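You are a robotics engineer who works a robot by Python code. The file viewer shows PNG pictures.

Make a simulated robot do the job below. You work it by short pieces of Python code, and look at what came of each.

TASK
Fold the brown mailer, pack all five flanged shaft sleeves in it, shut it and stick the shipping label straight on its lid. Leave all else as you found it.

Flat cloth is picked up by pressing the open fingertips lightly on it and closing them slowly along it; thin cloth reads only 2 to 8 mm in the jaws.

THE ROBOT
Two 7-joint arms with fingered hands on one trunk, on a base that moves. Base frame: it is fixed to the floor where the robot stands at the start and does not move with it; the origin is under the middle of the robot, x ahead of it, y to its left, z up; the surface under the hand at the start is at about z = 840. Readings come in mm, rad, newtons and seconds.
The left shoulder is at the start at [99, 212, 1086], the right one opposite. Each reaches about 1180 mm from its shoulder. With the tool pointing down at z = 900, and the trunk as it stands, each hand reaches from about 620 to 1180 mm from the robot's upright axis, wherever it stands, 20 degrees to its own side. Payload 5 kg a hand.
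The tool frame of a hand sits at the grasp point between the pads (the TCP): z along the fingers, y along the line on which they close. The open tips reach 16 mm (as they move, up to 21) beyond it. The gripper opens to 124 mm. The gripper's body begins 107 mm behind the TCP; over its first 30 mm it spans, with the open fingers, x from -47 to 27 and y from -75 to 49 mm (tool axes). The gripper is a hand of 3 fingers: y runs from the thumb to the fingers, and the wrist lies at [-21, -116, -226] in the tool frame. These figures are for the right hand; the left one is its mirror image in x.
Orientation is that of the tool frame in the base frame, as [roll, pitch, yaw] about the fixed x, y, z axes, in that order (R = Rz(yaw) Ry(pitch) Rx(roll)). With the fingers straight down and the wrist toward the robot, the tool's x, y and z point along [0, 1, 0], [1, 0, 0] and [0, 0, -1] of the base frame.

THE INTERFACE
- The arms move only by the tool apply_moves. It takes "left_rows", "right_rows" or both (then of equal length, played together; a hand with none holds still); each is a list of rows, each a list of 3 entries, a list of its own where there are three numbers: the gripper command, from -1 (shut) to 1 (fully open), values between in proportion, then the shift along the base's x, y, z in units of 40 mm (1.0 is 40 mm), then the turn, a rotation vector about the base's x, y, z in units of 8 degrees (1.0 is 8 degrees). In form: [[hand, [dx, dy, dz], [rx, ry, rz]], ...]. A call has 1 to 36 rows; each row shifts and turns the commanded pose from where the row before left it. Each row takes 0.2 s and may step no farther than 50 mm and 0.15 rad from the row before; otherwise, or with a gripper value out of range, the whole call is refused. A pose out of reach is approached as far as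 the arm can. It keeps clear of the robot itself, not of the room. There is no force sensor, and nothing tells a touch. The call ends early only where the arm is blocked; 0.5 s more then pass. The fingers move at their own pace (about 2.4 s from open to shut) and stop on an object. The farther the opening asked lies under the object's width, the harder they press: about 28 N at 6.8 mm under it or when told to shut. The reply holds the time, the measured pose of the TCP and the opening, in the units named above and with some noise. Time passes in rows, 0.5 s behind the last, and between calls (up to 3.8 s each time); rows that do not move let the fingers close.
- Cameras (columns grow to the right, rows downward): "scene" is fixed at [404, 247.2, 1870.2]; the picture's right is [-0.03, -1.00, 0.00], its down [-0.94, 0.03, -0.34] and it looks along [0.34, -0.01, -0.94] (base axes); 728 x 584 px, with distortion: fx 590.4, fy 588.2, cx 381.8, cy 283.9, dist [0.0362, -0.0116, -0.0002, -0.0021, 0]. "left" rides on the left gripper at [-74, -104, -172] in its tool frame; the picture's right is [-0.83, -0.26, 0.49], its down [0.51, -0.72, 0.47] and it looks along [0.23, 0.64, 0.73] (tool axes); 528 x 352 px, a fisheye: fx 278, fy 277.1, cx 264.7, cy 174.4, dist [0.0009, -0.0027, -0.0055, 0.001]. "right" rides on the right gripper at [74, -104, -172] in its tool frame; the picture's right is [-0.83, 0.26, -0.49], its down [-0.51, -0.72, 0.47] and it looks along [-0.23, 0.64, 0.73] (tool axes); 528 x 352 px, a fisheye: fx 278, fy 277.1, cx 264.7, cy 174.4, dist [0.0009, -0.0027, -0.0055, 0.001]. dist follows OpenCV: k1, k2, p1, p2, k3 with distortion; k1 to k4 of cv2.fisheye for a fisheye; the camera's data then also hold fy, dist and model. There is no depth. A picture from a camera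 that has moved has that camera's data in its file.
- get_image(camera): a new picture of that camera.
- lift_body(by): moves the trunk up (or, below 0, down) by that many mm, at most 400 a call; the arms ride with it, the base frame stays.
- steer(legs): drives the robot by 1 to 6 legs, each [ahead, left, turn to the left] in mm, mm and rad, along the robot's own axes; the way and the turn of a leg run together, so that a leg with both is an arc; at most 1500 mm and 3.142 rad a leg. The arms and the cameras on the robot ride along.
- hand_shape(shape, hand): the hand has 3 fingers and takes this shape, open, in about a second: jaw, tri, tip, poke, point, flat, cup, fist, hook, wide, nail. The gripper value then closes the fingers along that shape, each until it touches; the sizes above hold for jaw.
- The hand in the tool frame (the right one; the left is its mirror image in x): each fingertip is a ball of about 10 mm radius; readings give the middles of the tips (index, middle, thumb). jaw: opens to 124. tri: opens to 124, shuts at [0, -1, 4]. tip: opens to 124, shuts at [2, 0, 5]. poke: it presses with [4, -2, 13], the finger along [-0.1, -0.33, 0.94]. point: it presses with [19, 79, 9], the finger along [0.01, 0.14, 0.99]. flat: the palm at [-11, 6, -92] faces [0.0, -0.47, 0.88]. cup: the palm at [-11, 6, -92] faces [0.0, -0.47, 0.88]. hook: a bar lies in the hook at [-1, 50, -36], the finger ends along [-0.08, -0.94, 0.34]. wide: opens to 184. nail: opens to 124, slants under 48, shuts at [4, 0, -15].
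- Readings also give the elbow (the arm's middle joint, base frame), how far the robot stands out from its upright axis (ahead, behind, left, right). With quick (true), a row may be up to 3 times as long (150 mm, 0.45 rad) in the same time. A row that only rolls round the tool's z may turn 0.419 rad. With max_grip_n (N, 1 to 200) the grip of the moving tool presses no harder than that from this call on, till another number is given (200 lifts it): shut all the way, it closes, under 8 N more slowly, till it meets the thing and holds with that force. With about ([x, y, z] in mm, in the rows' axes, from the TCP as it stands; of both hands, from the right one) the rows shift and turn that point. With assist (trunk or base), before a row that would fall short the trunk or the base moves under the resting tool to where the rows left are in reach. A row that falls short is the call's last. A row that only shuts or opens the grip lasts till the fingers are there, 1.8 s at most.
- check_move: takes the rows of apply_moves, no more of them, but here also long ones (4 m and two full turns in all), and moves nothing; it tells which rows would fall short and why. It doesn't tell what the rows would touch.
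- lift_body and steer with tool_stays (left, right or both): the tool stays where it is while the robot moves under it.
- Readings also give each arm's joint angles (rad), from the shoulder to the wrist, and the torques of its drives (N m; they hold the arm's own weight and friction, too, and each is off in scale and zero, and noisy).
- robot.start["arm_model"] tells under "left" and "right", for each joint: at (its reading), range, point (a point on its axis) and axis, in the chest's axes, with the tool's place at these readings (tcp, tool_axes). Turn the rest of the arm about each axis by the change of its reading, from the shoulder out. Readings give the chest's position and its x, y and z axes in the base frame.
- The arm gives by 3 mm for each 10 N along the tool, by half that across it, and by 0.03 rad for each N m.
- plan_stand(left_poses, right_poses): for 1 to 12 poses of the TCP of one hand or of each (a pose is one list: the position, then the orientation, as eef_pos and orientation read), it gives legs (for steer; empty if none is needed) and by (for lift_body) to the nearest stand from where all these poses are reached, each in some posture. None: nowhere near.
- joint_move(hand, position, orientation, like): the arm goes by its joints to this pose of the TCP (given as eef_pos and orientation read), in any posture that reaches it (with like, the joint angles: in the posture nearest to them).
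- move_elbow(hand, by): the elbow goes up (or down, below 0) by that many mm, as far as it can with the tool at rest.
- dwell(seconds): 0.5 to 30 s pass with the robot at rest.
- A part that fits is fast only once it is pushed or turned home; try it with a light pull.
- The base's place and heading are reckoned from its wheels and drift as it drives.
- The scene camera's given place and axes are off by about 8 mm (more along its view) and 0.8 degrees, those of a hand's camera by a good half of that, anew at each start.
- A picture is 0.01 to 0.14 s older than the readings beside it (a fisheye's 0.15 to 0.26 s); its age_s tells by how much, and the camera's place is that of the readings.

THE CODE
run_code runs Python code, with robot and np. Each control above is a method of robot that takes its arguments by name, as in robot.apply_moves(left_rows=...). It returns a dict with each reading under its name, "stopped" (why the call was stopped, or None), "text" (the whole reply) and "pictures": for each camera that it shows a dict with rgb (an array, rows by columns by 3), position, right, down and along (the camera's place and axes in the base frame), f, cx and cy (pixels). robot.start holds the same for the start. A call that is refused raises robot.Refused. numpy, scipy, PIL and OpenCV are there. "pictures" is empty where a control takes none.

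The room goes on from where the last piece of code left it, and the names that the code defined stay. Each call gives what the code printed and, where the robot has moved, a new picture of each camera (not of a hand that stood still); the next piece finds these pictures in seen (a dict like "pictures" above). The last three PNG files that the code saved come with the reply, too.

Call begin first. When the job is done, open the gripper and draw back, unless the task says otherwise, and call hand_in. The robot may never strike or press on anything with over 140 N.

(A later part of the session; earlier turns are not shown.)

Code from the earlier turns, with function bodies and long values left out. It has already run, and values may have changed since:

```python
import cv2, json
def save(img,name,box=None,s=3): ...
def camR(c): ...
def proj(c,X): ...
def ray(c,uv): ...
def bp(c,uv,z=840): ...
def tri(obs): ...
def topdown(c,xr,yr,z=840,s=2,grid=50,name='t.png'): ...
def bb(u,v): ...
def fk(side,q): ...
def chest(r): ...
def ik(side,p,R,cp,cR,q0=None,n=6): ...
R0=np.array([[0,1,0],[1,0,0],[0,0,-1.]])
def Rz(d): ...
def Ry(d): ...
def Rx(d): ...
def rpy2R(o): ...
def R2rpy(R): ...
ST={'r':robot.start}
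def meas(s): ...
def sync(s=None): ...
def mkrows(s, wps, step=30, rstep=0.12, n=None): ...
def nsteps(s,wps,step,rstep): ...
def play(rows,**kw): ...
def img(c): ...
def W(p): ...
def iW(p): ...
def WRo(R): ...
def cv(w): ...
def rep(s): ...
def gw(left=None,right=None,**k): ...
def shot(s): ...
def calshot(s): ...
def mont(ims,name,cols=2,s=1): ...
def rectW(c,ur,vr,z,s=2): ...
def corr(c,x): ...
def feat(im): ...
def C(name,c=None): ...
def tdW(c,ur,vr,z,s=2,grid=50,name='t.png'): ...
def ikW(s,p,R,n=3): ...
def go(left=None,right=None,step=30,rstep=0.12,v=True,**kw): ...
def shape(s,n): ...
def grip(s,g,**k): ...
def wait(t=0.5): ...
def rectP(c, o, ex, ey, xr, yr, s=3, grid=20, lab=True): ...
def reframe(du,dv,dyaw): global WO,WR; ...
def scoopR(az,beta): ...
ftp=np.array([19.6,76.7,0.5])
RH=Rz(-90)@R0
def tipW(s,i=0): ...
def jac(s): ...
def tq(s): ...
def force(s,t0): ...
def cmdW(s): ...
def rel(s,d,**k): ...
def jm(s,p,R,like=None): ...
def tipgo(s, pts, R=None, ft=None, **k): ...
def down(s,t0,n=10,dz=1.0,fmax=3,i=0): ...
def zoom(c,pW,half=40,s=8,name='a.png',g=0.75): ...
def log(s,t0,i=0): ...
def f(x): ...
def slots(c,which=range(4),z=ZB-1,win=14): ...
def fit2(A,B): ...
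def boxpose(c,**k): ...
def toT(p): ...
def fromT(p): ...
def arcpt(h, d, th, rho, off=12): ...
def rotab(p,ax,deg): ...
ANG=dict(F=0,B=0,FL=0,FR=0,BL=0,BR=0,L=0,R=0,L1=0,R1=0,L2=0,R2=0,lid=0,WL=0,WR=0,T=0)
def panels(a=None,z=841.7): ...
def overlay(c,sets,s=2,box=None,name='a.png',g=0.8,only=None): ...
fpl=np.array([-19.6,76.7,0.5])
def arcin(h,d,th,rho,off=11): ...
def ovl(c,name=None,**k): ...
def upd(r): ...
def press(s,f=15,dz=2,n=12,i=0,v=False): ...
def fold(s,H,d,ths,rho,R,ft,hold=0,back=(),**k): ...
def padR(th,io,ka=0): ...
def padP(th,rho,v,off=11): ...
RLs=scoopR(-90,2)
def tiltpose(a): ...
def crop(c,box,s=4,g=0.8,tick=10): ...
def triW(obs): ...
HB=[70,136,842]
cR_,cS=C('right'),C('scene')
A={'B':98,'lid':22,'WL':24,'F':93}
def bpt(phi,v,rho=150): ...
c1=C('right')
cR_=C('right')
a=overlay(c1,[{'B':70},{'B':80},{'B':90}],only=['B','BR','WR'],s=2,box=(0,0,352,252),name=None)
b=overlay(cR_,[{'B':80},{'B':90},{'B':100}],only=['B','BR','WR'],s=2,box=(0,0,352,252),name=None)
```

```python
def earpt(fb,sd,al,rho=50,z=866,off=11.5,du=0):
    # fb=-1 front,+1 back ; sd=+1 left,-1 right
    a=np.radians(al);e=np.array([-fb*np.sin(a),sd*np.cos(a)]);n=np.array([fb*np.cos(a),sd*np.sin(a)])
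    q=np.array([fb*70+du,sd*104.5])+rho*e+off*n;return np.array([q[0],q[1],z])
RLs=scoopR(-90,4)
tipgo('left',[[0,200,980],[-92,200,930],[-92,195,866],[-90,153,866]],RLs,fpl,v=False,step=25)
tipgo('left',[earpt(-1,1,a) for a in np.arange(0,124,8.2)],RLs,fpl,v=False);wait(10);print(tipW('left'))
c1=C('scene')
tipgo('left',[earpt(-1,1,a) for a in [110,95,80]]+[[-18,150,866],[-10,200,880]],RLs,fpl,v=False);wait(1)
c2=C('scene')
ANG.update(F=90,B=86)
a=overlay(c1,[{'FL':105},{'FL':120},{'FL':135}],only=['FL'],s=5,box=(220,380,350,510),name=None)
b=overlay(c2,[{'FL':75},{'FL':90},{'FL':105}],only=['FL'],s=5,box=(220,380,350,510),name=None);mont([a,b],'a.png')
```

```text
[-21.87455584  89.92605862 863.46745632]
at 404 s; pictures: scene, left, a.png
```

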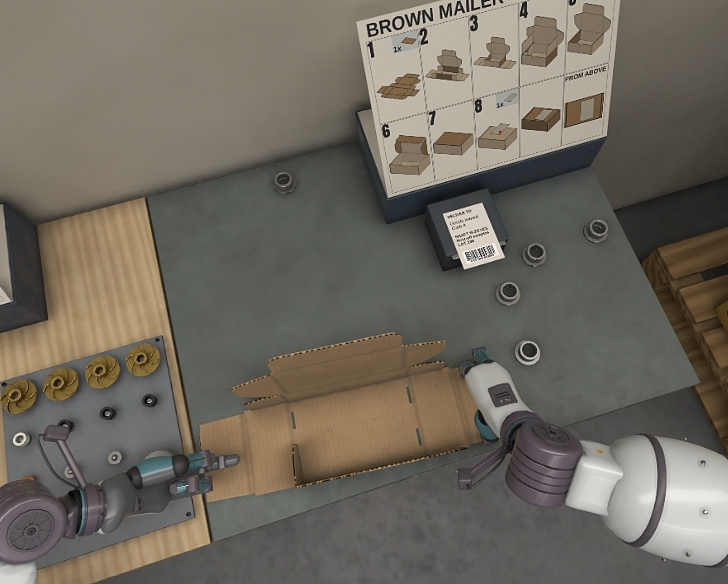

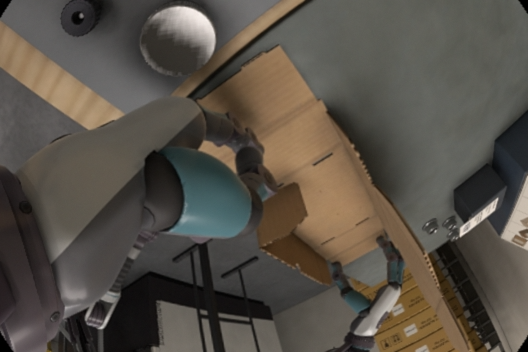

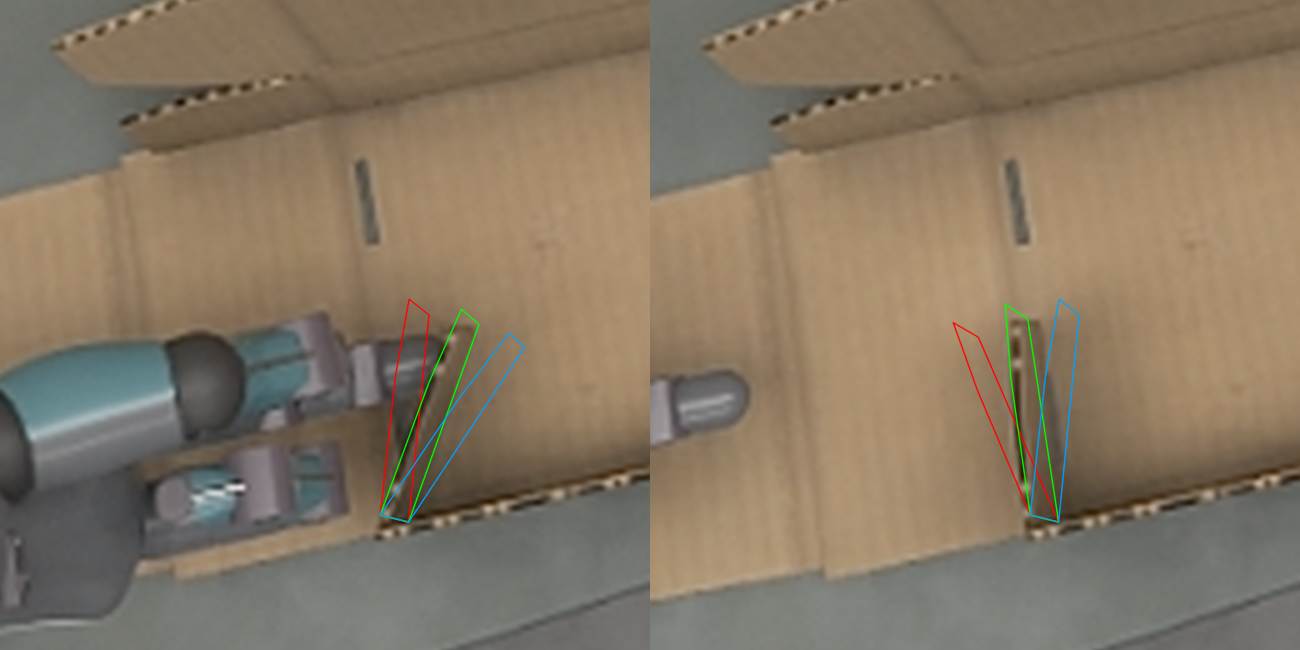

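```python
tipgo('left',[[40,205,875],[95,205,868],[92,154,866]],RLs,fpl,v=False,step=25)
tipgo('left',[earpt(1,1,a,du=1.5) for a in np.arange(0,124,8.2)],RLs,fpl,v=False);wait(10);print(tipW('left'))
c1=C('scene')
tipgo('left',[earpt(1,1,a,du=1.5) for a in [110,95,80]]+[[20,150,866],[10,200,880]],RLs,fpl,v=False);wait(1)
c2=C('scene')
a=overlay(c1,[{'BL':105},{'BL':120},{'BL':135}],only=['BL'],s=5,box=(220,370,350,500),name=None)
b=overlay(c2,[{'BL':75},{'BL':90},{'BL':105}],only=['BL'],s=5,box=(220,370,350,500),name=None);mont([a,b],'a.png')
```

```text
[ 22.69487539  88.34602573 866.39299281]
at 422 s; pictures: scene, left, a.png
```

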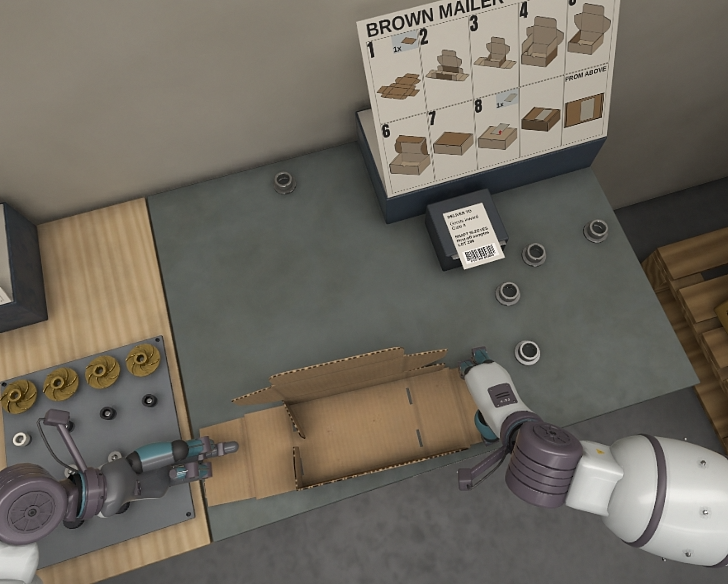

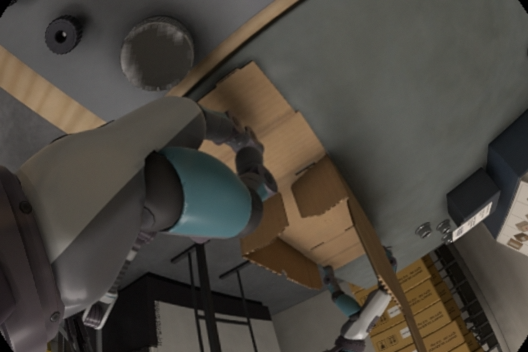

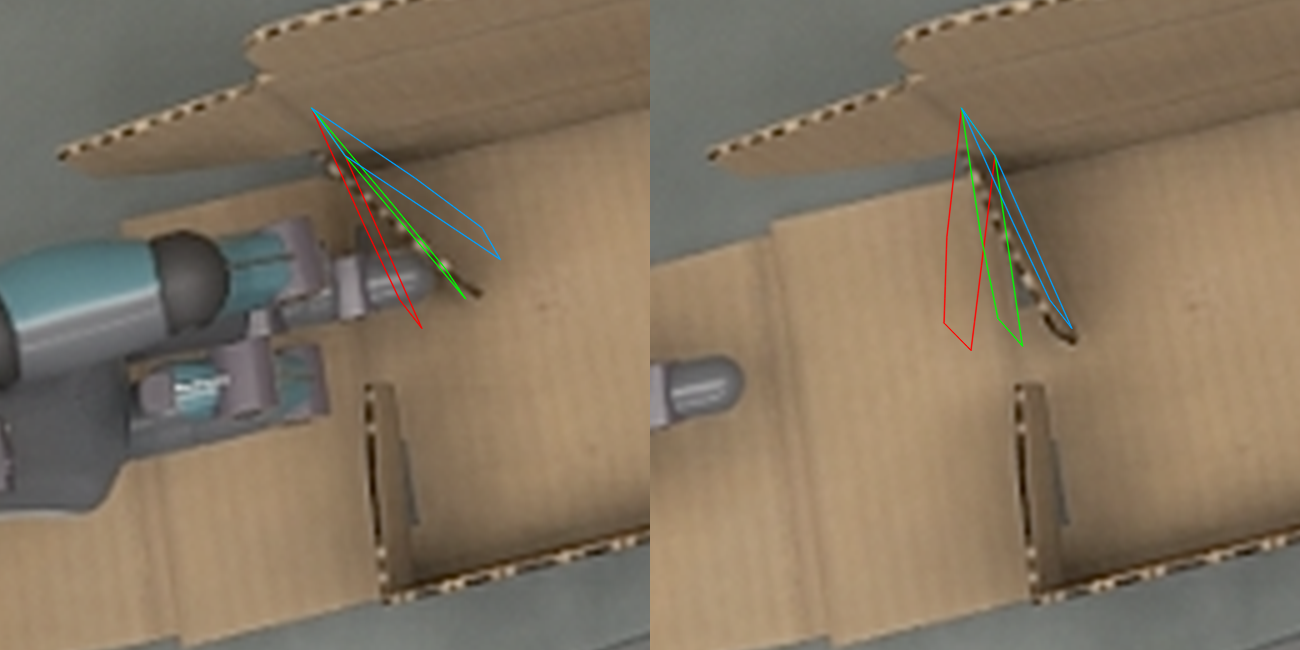

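```python
pr=boxpose(C('right'),win=10);ps=boxpose(C('scene'),win=10)
cS,cR_,cL=C('scene'),C('right'),C('left')
_=tdW(cS,(-110,110),(-280,280),843,s=3,name='a.png',grid=25)
mont([crop(cL,(290,130,440,280)),crop(cS,(215,330,365,480))],'b.png')
```

```text
{2: [37.7, -102.2], 3: [-36.3, -103.5]}
pose [-1.2 -0.8  1. ]
{1: [-42.0, 101.5], 2: [35.3, -102.5], 3: [-38.7, -103.5]}
pose [-3.5 -0.6  1. ]
at 422 s; pictures: a.png, b.png
```

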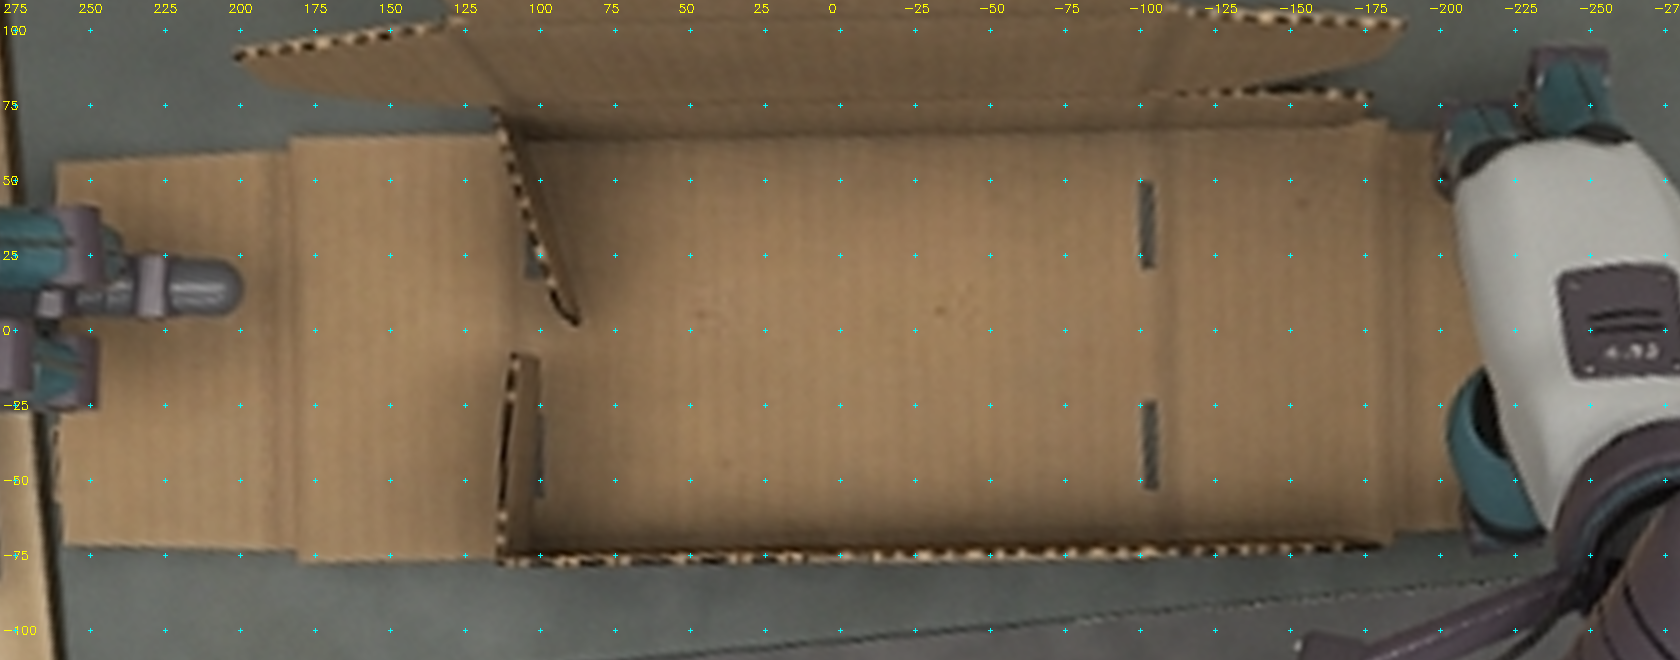

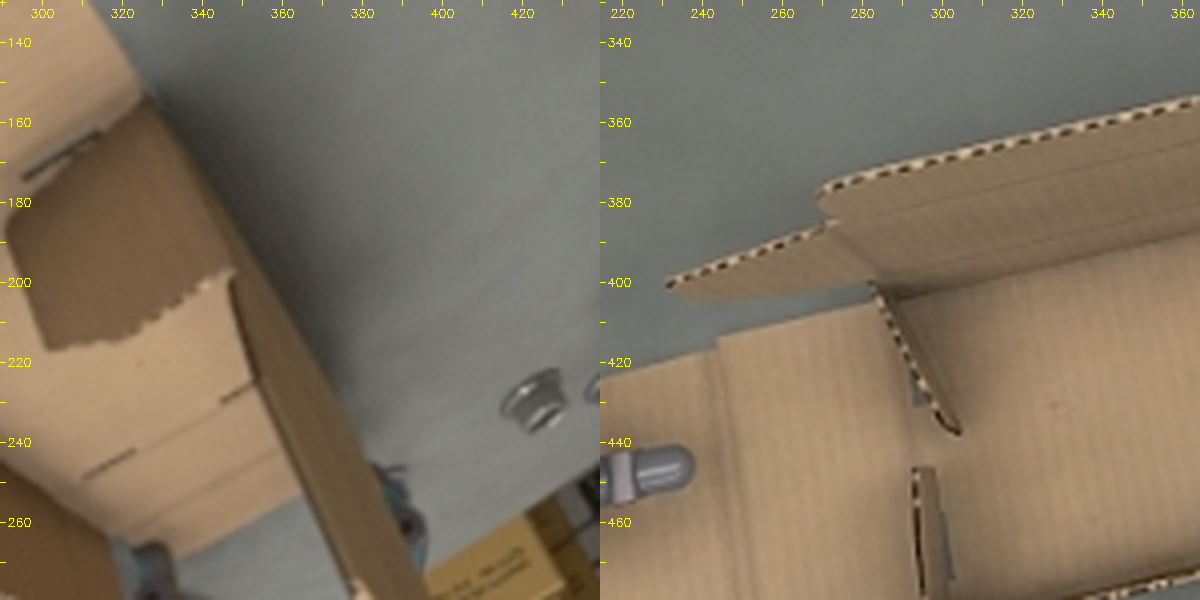

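```python
reframe(-2.8,-0.7,1.0)
def handpts(s,shp,g=1):
    ch={}
    if shp=='point':
        ch['index']=[(12,38,-98,12),(16,55,-41,11),(18,71,-15,10.5),(19.6,77,0.5,10)]
        ch['middle']=[(-15,38,-100,12),(-15,38,-38,11),(-14,5,-45,10),(-14,-9,-69,10)]
        ch['thumb']=[(10,-35,-115,20),(16,-30,-80,20),(18,-25,-60,15),(21,12,-29,11),(22,37,-32,10)]
    elif shp=='poke':
        ch['index']=[(12,38,-98,12),(8,19,-40,11),(6,9,-10,10.5),(5,2,4,10)]
        ch['middle']=[(-15,38,-100,12),(-15,38,-38,11),(-14,5,-38,10),(-13,-4,-57,10)]
        ch['thumb']=[(5,-40,-115,20),(5,-48,-80,20),(7,-55,-60,15),(9,-31,-29,11),(9,-5,-48,10)]
    else:
        t=(g+1)/2;L=lambda a,b:tuple(np.array(a)*(1-t)+np.array(b)*t)
        if shp=='wide':
            ch['index']=[(12,38,-98,12),(10,75,-55,11),(9,101,-19,10)];ch['middle']=[(-15,38,-100,12),(-15,88,-68,11),(-16,102,-19,10)]
            ch['thumb']=[(3,-40,-115,20),(2,-68,-70,16),(0,-92,-38,11),(0,-103,-19,10)]
        else:
            ch['index']=[(12,38,-98,12),L((10,28,-40,11),(10,54,-41,11)),L((9,17,-10,10.5),(9,64,-12,10.5)),L((8,10,5,10),(9,71,4,10))]
            ch['middle']=[(-15,38,-100,12),L((-15,43,-42,11),(-15,75,-51,11)),L((-16,24,-10,10.5),(-16,79,-16,10.5)),L((-16,10,5,10),(-16,72,5,10))]
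            if shp=='tip':ch['middle']=[(-15,38,-100,12),(-15,38,-38,11),(-14,5,-38,10),(-13,-4,-57,10)]
            ch['thumb']=[(3,-40,-115,20),L((2,-37,-80,18),(2,-48,-80,20)),L((1,-38,-55,14),(1,-55,-60,14)),L((0,-26,-20,11),(0,-71,-20,11)),L((0,-11,4,10),(0,-72,2,10))]
    ch['palm']=[(-15,-70,-160,26),(-13,25,-108,22),(5,25,-108,20),(0,-60,-150,24)]
    ch['wrist']=[(-21,-83,-182,40),(-21,-116,-226,58)]
    ch['cam']=[(0,-100,-195,8),(60,-108,-180,8),(74,-106,-176,22)]
    P=[];N=[]
    for k,v in ch.items():
        v=np.array(v,float)
        for i in range(len(v)-1):
            n=max(2,int(np.linalg.norm(v[i+1,:3]-v[i,:3])/8));q=np.linspace(v[i],v[i+1],n);P.append(q);N+=[k]*n
    P=np.vstack(P)
    if s=='left':P[:,0]*=-1
    return P,np.array(N)
def polyd(X,V):
    n=np.cross(V[1]-V[0],V[-1]-V[0]);n/=np.linalg.norm(n);e1=(V[1]-V[0])/np.linalg.norm(V[1]-V[0]);e2=np.cross(n,e1)
    a=np.c_[(X-V[0])@e1,(X-V[0])@e2];h=(X-V[0])@n;poly=np.c_[(V-V[0])@e1,(V-V[0])@e2].astype(np.float32)
    d=np.array([cv2.pointPolygonTest(poly,(float(x),float(y)),True) for x,y in a])
    return np.hypot(h,np.minimum(d,0))
def clr(s,shp,p,R,g=1,a=None,lim=10,skip=()):
    P,N=handpts(s,shp,g);X=np.array(p,float)+P[:,:3]@R.T;out={}
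    for k,V in panels(a)[0].items():
        if k in skip:continue
        d=polyd(X,V)-P[:,3]-1.5
        for nm in set(N):
            m=d[N==nm].min()
            if m<lim:out[f'{nm}-{k}']=int(round(m))
    return out
def hh(pl,Rl,sl,gl,pr,Rr,sr,gr):
    A,Na=handpts('left',sl,gl);B,Nb=handpts('right',sr,gr)
    XA=np.array(pl)+A[:,:3]@Rl.T;XB=np.array(pr)+B[:,:3]@Rr.T
    D=np.linalg.norm(XA[:,None]-XB[None],axis=2)-A[:,3][:,None]-B[:,3][None];i,j=np.unravel_index(D.argmin(),D.shape)
    return int(D.min()),str(Na[i]),str(Nb[j])
ANG.update(F=90,B=89,FL=93,BL=105,WL=6,WR=0)
for yaw in [-90,-75,-60]:
    R=Rz(yaw)@R0;th=R@np.array([0,-72,2.])
    for tp in [[18,70,868],[18,98,868]]:print(yaw,tp,clr('left','jaw',np.array(tp)-th,R,1))
RRs=scoopR(90,4)
for fb in [-1,1]:
    for al in [0,30,60,90,123]:print(fb,al,clr('right','point',earpt(fb,-1,al)-RRs@ftp,RRs,a={('F' if fb<0 else 'B')+'R':al}),hh([0,20,857],Rz(-75)@R0,'jaw',0.3,earpt(fb,-1,al)-RRs@ftp,RRs,'point',1))
```

```text
-90 [18, 70, 868] {'wrist-lid': -8, 'wrist-T': -18, 'thumb-BL': 8, 'wrist-WL': -5}
-90 [18, 98, 868] {'wrist-lid': -5, 'wrist-T': -4, 'thumb-FL': 9, 'thumb-BL': -11, 'wrist-WL': -6}
-75 [18, 70, 868] {'middle-B': -12, 'middle-lid': -12, 'palm-lid': -7, 'wrist-lid': -3, 'wrist-T': -7, 'thumb-BL': 8, 'wrist-WL': -1}
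-75 [18, 98, 868] {'middle-B': -12, 'middle-lid': -12, 'palm-lid': -7, 'wrist-lid': 0, 'wrist-T': 2, 'thumb-FL': 10, 'thumb-BL': -11, 'wrist-WL': -2}
-60 [18, 70, 868] {'index-B': -11, 'index-lid': -12, 'middle-lid': 0, 'palm-lid': -22, 'wrist-lid': 2, 'wrist-T': 1, 'thumb-BL': 8, 'wrist-WL': 3}
-60 [18, 98, 868] {'index-B': -11, 'index-lid': -12, 'middle-lid': 0, 'palm-lid': -22, 'wrist-lid': 6, 'wrist-T': 8, 'thumb-FL': 10, 'thumb-BL': -11, 'palm-WL': 7, 'wrist-WL': 2}
-1 0 {'thumb-FR': 9, 'index-FR': 0} (131, 'index', 'index')
-1 30 {'index-FR': 0} (117, 'index', 'index')
-1 60 {'index-FR': 0} (96, 'index', 'index')
-1 90 {'index-FR': 0} (70, 'index', 'index')
-1 123 {'index-FR': 0} (43, 'index', 'index')
1 0 {'index-BR': -3} (110, 'middle', 'index')
1 30 {'index-BR': 0} (101, 'middle', 'index')
1 60 {'index-BR': 0} (85, 'middle', 'index')
1 90 {'index-BR': 0} (62, 'middle', 'index')
1 123 {'index-BR': 0} (33, 'middle', 'index')
at 422 s; pictures: none, as the robot has not moved
```

```python
Rp=Ry(-20)@RH;th=Rp@np.array([0,-72,2.])
for tp in [[20,65,868],[20,96,868]]:print(tp,clr('left','jaw',np.array(tp)-th,Rp,1,lim=15))
print(clr('left','jaw',[-18,10,857],RH,0.3,lim=15))
tipgo('left',[[-20,230,900],[-60,260,980]],RLs,fpl,v=False)
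jm('left',[-70,250,1030],RH,like=[2.2,0.9,-1.3,1.6,2.0,-1.4,-0.8])
shape('left','jaw');wait(1)
print(clr('left','jaw',[-40,-5,960],Rp,1,lim=25),hh([-40,-5,960],Rp,'jaw',1,cmdW('right'),R0,'jaw',.4),hh(np.array([20,65,868])-th,Rp,'jaw',1,cmdW('right'),R0,'jaw',.4))
```

```text
[20, 65, 868] {'thumb-base': 15, 'index-base': 10, 'thumb-BL': 12}
[20, 96, 868] {'thumb-base': 15, 'index-base': 10, 'thumb-FL': 3, 'thumb-BL': -10}
{'thumb-base': 1, 'index-base': -1, 'middle-base': -1}
left pW [ -70.8  250.4 1029.2] err [-0.8  0.4 -0.8] rot [ 0.3 -0.2 -0.1] open 119.0 q [ 2.2   1.   -1.21  1.65  2.11 -1.53 -0.87] elb [-404.  574. 1097.]
{} (53, 'middle', 'cam') (95, 'middle', 'index')
at 431 s; pictures: scene, left
```

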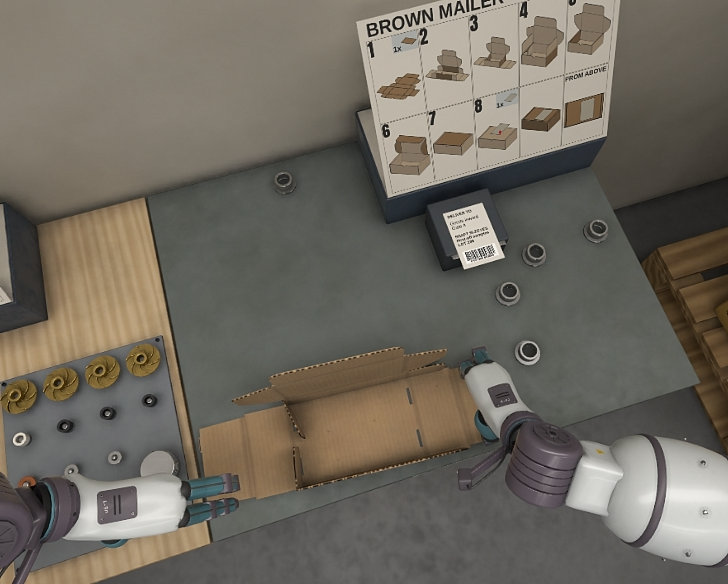

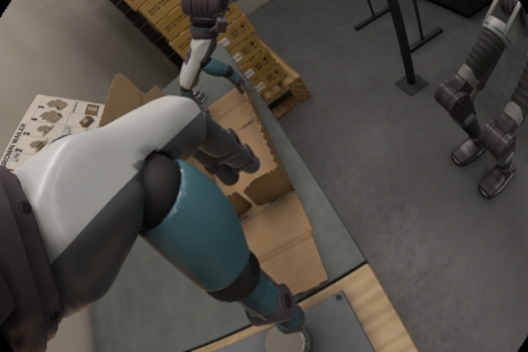

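```python
gw(left=[([-30,60,990],Rp,1),([-10,-5,950],Rp,1),(np.array([24,65,870])-th,Rp,1)],step=20,v=False)
gw(left=[(np.array([24,96,870])-th,Rp,1)],step=6,v=False);wait(1)
gw(left=[(np.array([24,70,870])-th,Rp,1)],step=10,v=False)
grip('left',0.3);wait(0.5)
gw(left=[([-18,10,885],RH,None),([-18,10,864],RH,None)],step=12,v=False)
TL0=press('left',25,dz=2.5)
rel('right',[0,0,25],step=8,v=False);gw(right=([-20,-240,960],None,None),v=False);wait()
pr=boxpose(C('right'),win=10);ps=boxpose(C('scene'),win=10)
_=overlay(C('right'),[{'BL':90}],s=2,box=(0,0,352,352))
```

```text
press left [-18.  10. 843.] [-25.5 -42.1 853.7] [ 0.2  3.4 27. ]
{2: [35.7, -102.8], 3: [-37.7, -102.5]}
pose [-0.5 -0.7 -0.3]
{1: [-35.7, 103.2], 2: [36.3, -102.5], 3: [-37.3, -102.2]}
pose [ 0.2  0.1 -0.4]
at 453 s; pictures: scene, right, left, a.png
```

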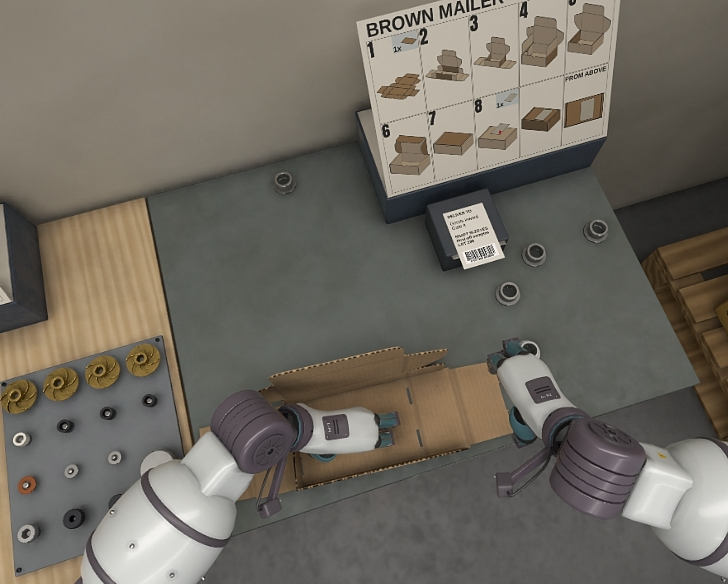

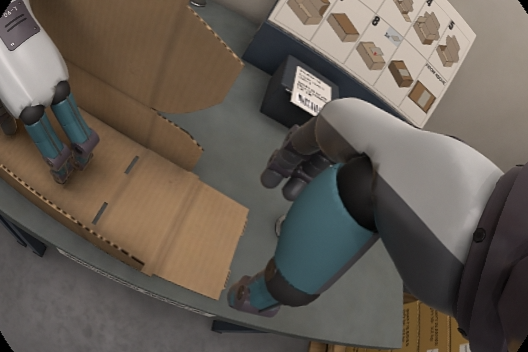

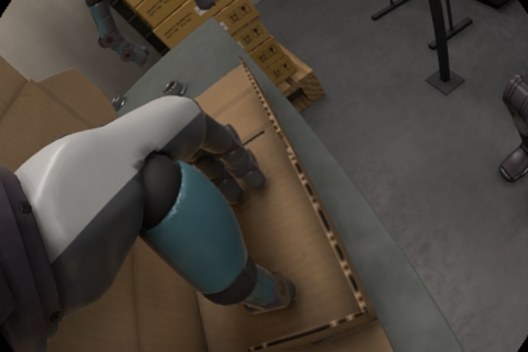

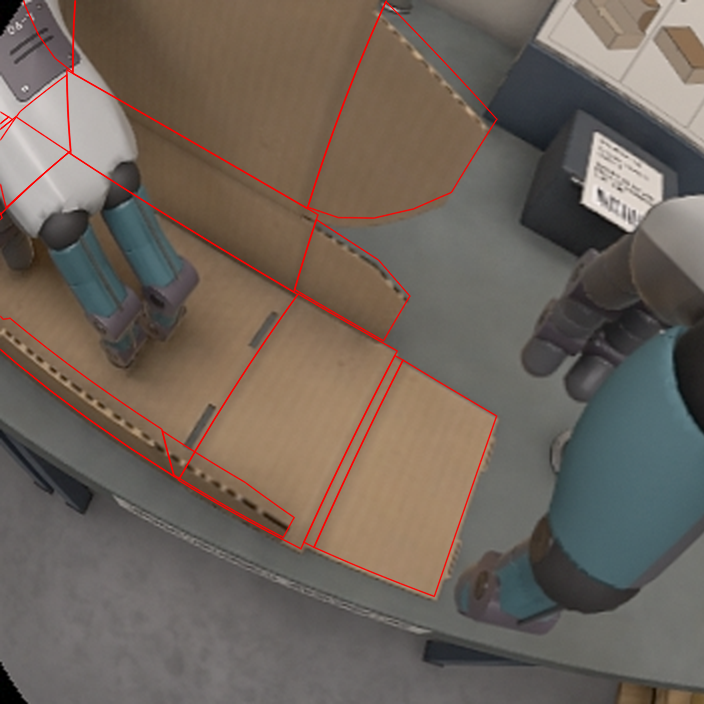

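```python
gw(right=([-40,-280,1020],None,None),v=False)
shape('right','point');wait(1)
e,q,_=ikW('right',np.array([-40,-240,960])-RRs@ftp,RRs,n=4);print(e,q)
jm('right',np.array([-40,-240,960])-RRs@ftp,RRs,like=[2.0,0.95,-1.2,1.6,2.05,-1.35,2.3])
tipgo('right',[[-94,-205,920],[-94,-195,866],[-92,-153,866]],RRs,ftp,v=False,step=25)
tipgo('right',[earpt(-1,-1,a,du=-1) for a in np.linspace(0,121,16)],RRs,ftp,v=False);wait(10);print(tipW('right'))
tipgo('right',[earpt(-1,-1,a) for a in [110,95,80]]+[[-18,-150,866],[-10,-200,880]],RRs,ftp,v=False)
tipgo('right',[[40,-205,875],[95,-200,868],[91,-154,866]],RRs,ftp,v=False,step=25)
tipgo('right',[earpt(1,-1,a) for a in np.linspace(0,115,16)],RRs,ftp,v=False);wait(10);print(tipW('right'))
tipgo('right',[earpt(1,-1,a) for a in [105,92,80]]+[[20,-150,866],[10,-200,880]],RRs,ftp,v=False);wait(1)
ANG.update(BL=90,FL=90,FR=90,BR=90,B=90)
_=overlay(C('scene'),[{}],only=['FR','BR','FL','BL','base'],s=5,box=(270,350,480,500))
```

```text
0.0 [ 1.82  1.18 -0.94  1.81  2.18 -1.35  2.22]
right pW [ -60.6 -234.7 1036. ] err [-1.   0.4 -0.5] rot [ 0.1 -0.2 -0.1] open 119.2 q [ 1.96  1.22 -1.13  1.82  2.24 -1.29  2.18] elb [-445. -673. 1064.]
[-21.78718776 -88.37722975 864.51833743]
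[ 18.74972623 -94.84259108 865.58587874]
at 495 s; pictures: scene, right, a.png
```

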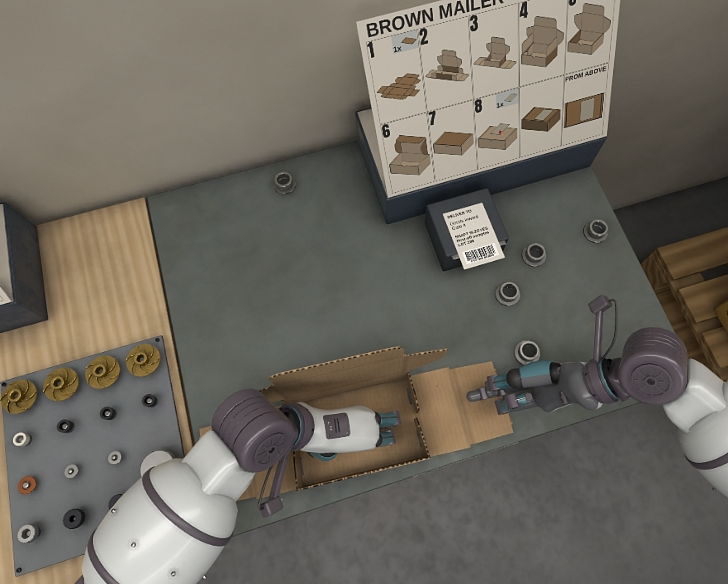

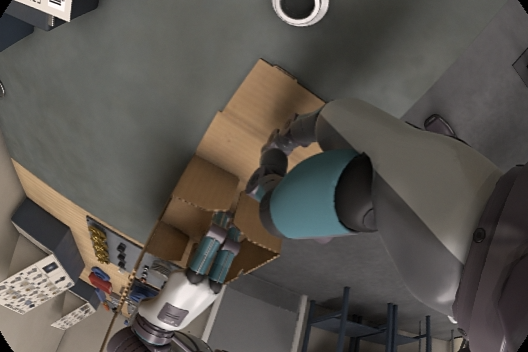

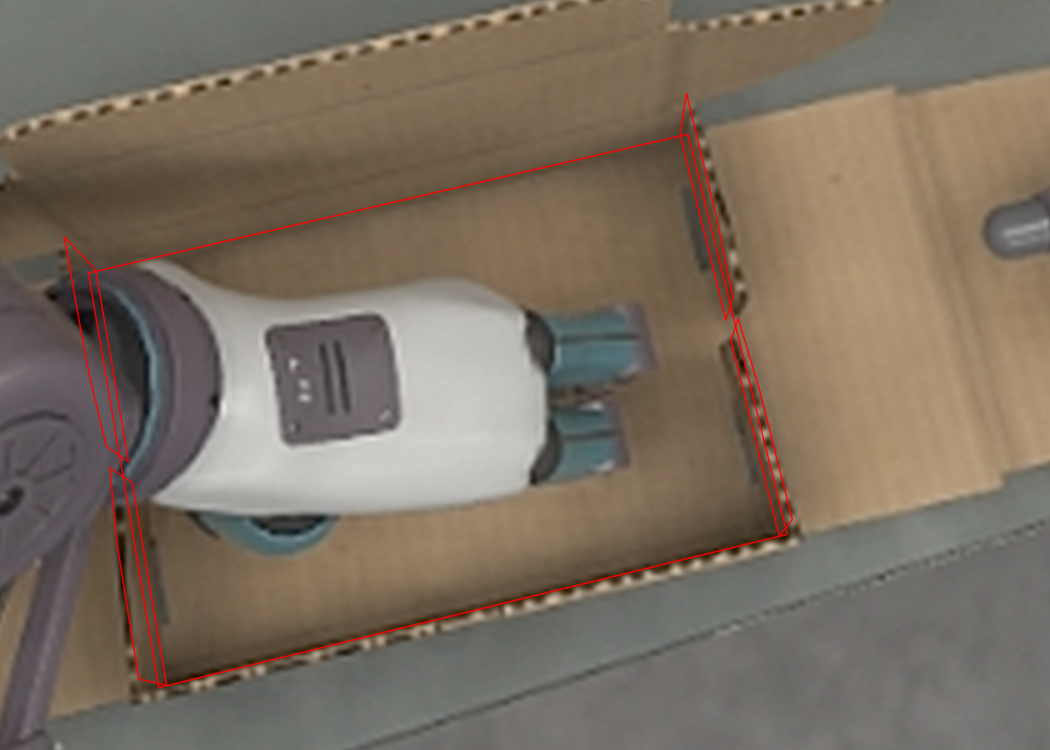

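```python
tipgo('right',[[20,-150,866]]+[earpt(1,-1,a) for a in [80,95,105,113,120]],RRs,ftp,v=False);wait(4)
tipgo('right',[earpt(1,-1,a) for a in [105,92,80]]+[[20,-150,866],[0,-200,900],bpt(115,-195),bpt(112,-140)],RRs,ftp,v=False)
print(clr('right','point',bpt(84,-140)-RRs@ftp,RRs,a={'B':78,'WR':-5}),hh(cmdW('left'),RH,'jaw',0.3,bpt(112,-140)-RRs@ftp,RRs,'point',1))
tipgo('right',[bpt(p,-140) for p in [106,100,94,88,83]],RRs,ftp,v=False)
tipgo('right',[bpt(p,-140) for p in [90,100,112]]+[bpt(115,-200)],RRs,ftp,v=False);wait(1)
a=overlay(C('scene'),[{'B':83},{'B':87},{'B':91}],only=['T','WR','BR'],s=4,box=(250,300,480,480))
```

```text
{'index-WR': 8} (96, 'middle', 'index')
at 508 s; pictures: scene, right, a.png
```

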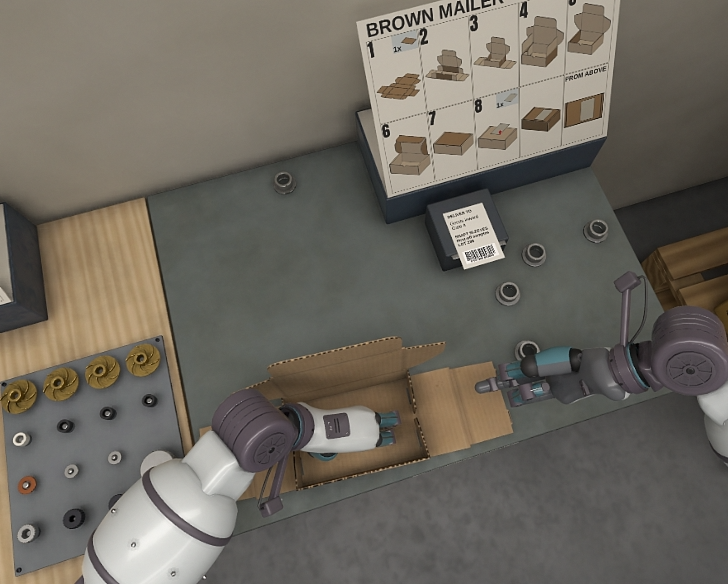

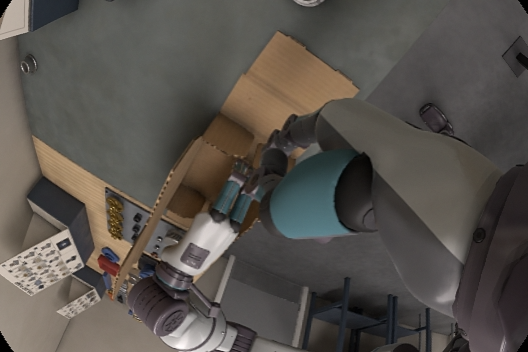

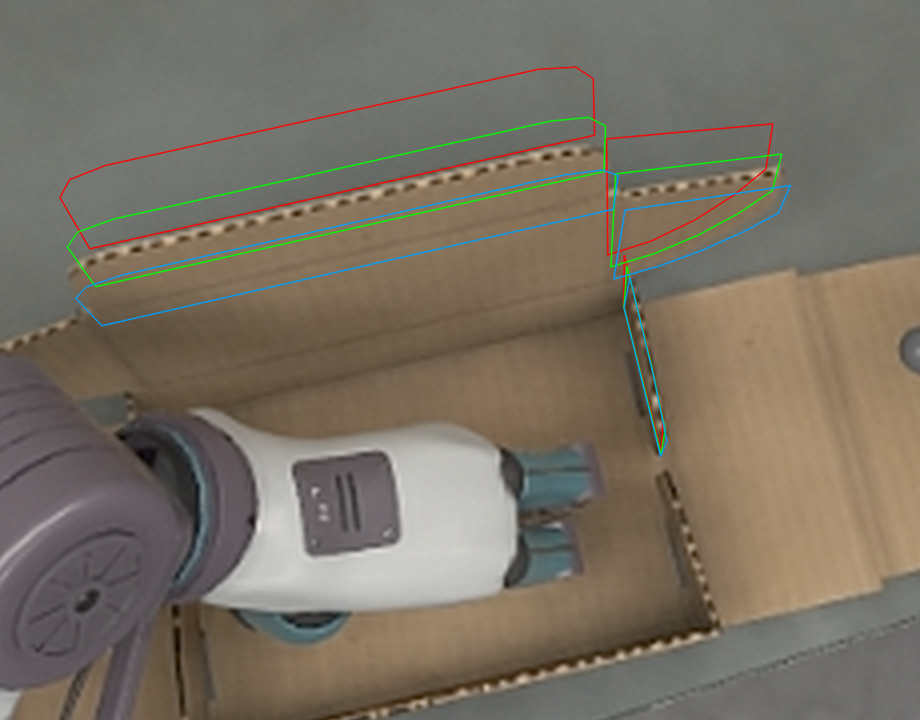

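```python
RRs=scoopR(90,2)
rel('left',[0,0,22],step=8,v=False)
gw(left=[([-25,10,960],RH,None),([-60,40,990],RH,None),([-75,35,990],R0,None)],step=20,v=False)
grip('left',-0.2);wait(1)
tipgo('right',[[-35,-290,930],[-35,-288,856]],RRs,ftp,v=False,step=25)
ps=boxpose(C('scene'),win=10);pl=boxpose(C('left'),win=10)
gw(left=[([-70,28,940],R0,None),([-70,28,886],R0,None)],step=15)
_=overlay(C('left'),[{'F':87}],s=2,box=(176,0,528,352))
```

```text
{0: [36.7, 102.8], 2: [36.3, -101.5]}
pose [ 0.   0.7 -0.1]
{0: [38.7, 102.5], 2: [39.0, -103.2]}
pose [ 2.3 -0.4  0.1]
left pW [-70.3  26.5 884.2] err [-0.3 -1.5 -1.8] rot [ 0.2 -0.2  0. ] open 48.8 q [ 2.23  0.7  -1.58  2.13  0.96 -1.46  1.43] elb [-303.  479. 1109.]
at 522 s; pictures: scene, right, left, a.png
```

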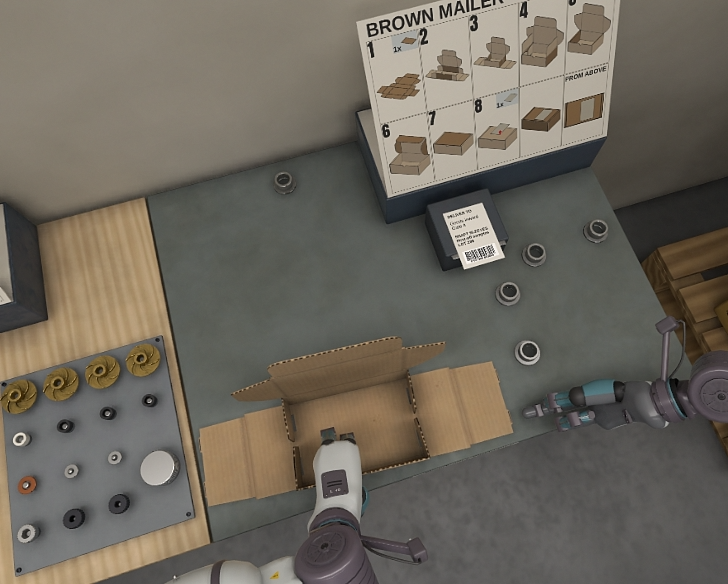

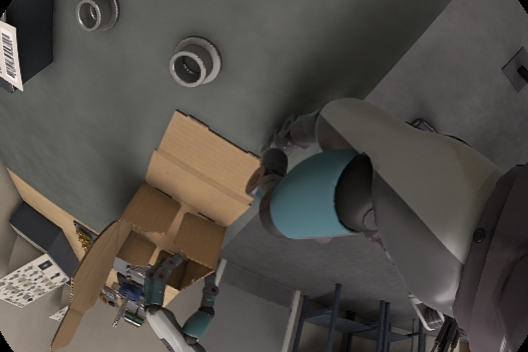

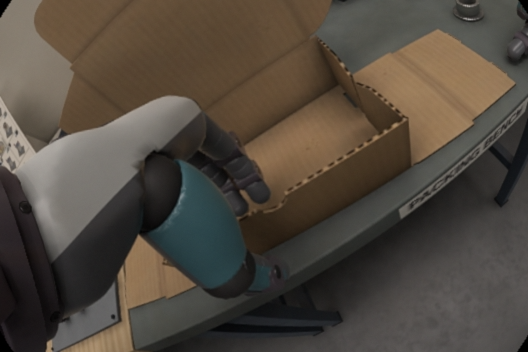

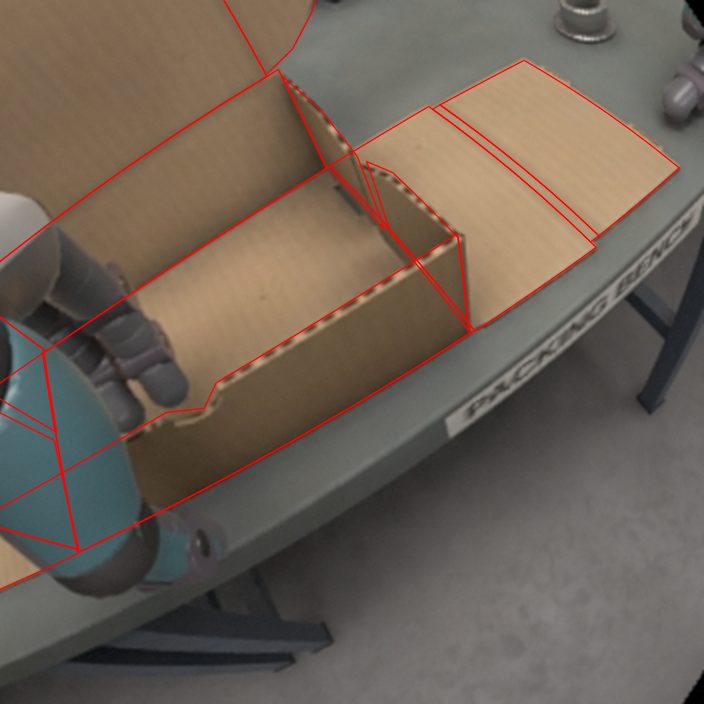

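```python
grip('left',-1,max_grip_n=25);wait(0.5);print(ST['r']['left_fingertips'])
PG=np.array([-70,28,886.]);PIV=np.array([70,0,840.])
gw(left=[tiltpose(a) for a in [4,8,12,16,20]],v=False)
c1=C('left')
tipgo('right',[[-33,-260,854],[-33,-238,854]],RRs,ftp,v=False,step=12)
gw(left=[tiltpose(a) for a in [16,12,8,4,0]],v=False);wait()
print(tipW('right'),ST['r']['right_fingertips'][0])
ANG.update(F=88,B=89,FL=93,FR=93,BL=92,BR=92,WL=5)
mont([c1['rgb'],overlay(C('left'),[{'R':9}],s=1,name=None)],'a.png',s=1.4)
```

```text
[[-4.8, 4.9, 4.5], [15.2, 5.0, 4.7], [0.7, -12.1, 2.7]]
[ -32.49225001 -237.50619878  853.78521996] [18.9, 77.4, 0.5]
at 530 s; pictures: scene, right, left, a.png
```

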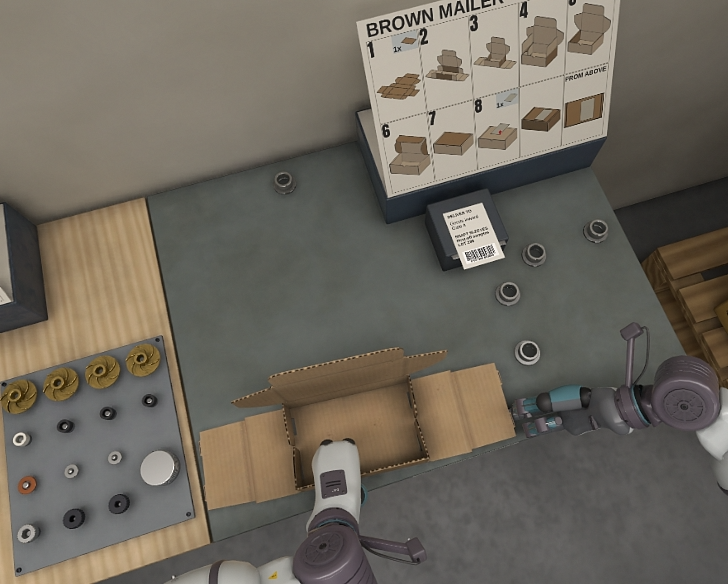

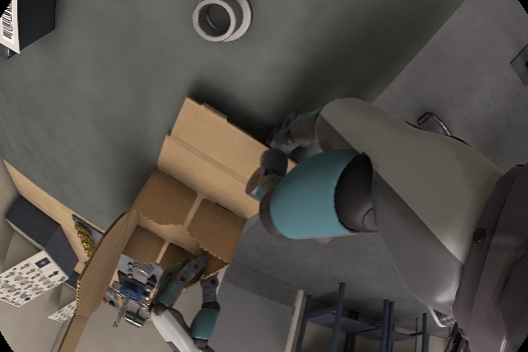

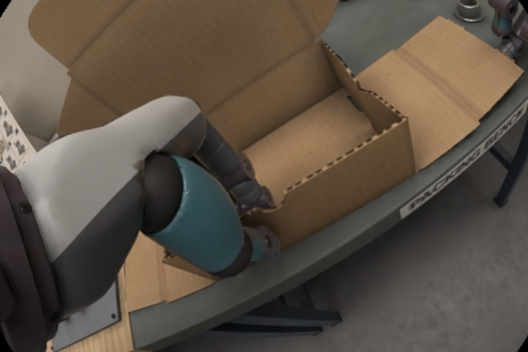

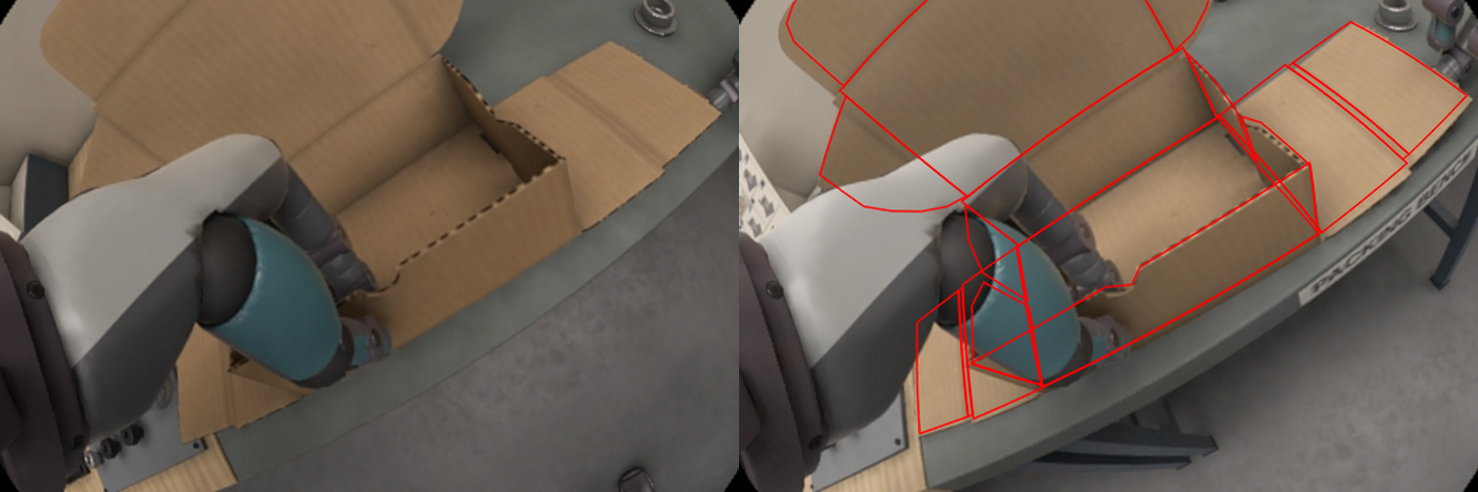

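```python
TL0=press('left',12,dz=1.5,n=8)
ps=boxpose(C('scene'),win=10)
def sidept(sd,th,la,s=52,u=-35,off=11.5):
    d=lambda a:np.array([np.cos(np.radians(a)),np.sin(np.radians(a))])
    q=np.array([107.5,841.7])+74.5*d(th)+6*d(th+la/2)+s*d(th+la)+off*d(th+la-90)
    return np.array([u,sd*q[0],q[1]])
path=[(9,6),(15,9),(22,12),(30,15),(38,18),(46,20),(54,21),(60,22)]
tipgo('right',[sidept(-1,*a,u=-38) for a in path],RRs,ftp,v=False);wait();print(tipW('right'))
A={'R':60,'R1':11,'R2':11}
a=overlay(C('left'),[A],s=2,box=(176,0,528,352),name=None);b=overlay(C('scene'),[A],s=4,box=(350,320,526,496),name=None);mont([a,b],'a.png')
```

```text
press left [-70.   28.  877.5] [-66.8  17.  880. ] [-0.1  1.2 12.5]
{0: [30.7, 102.8], 1: [-38.7, 103.5], 2: [30.7, -101.5]}
pose [-4.9  1.1 -0.5]
[ -37.43817626 -165.10796326  963.0564739 ]
at 536 s; pictures: scene, right, a.png
```

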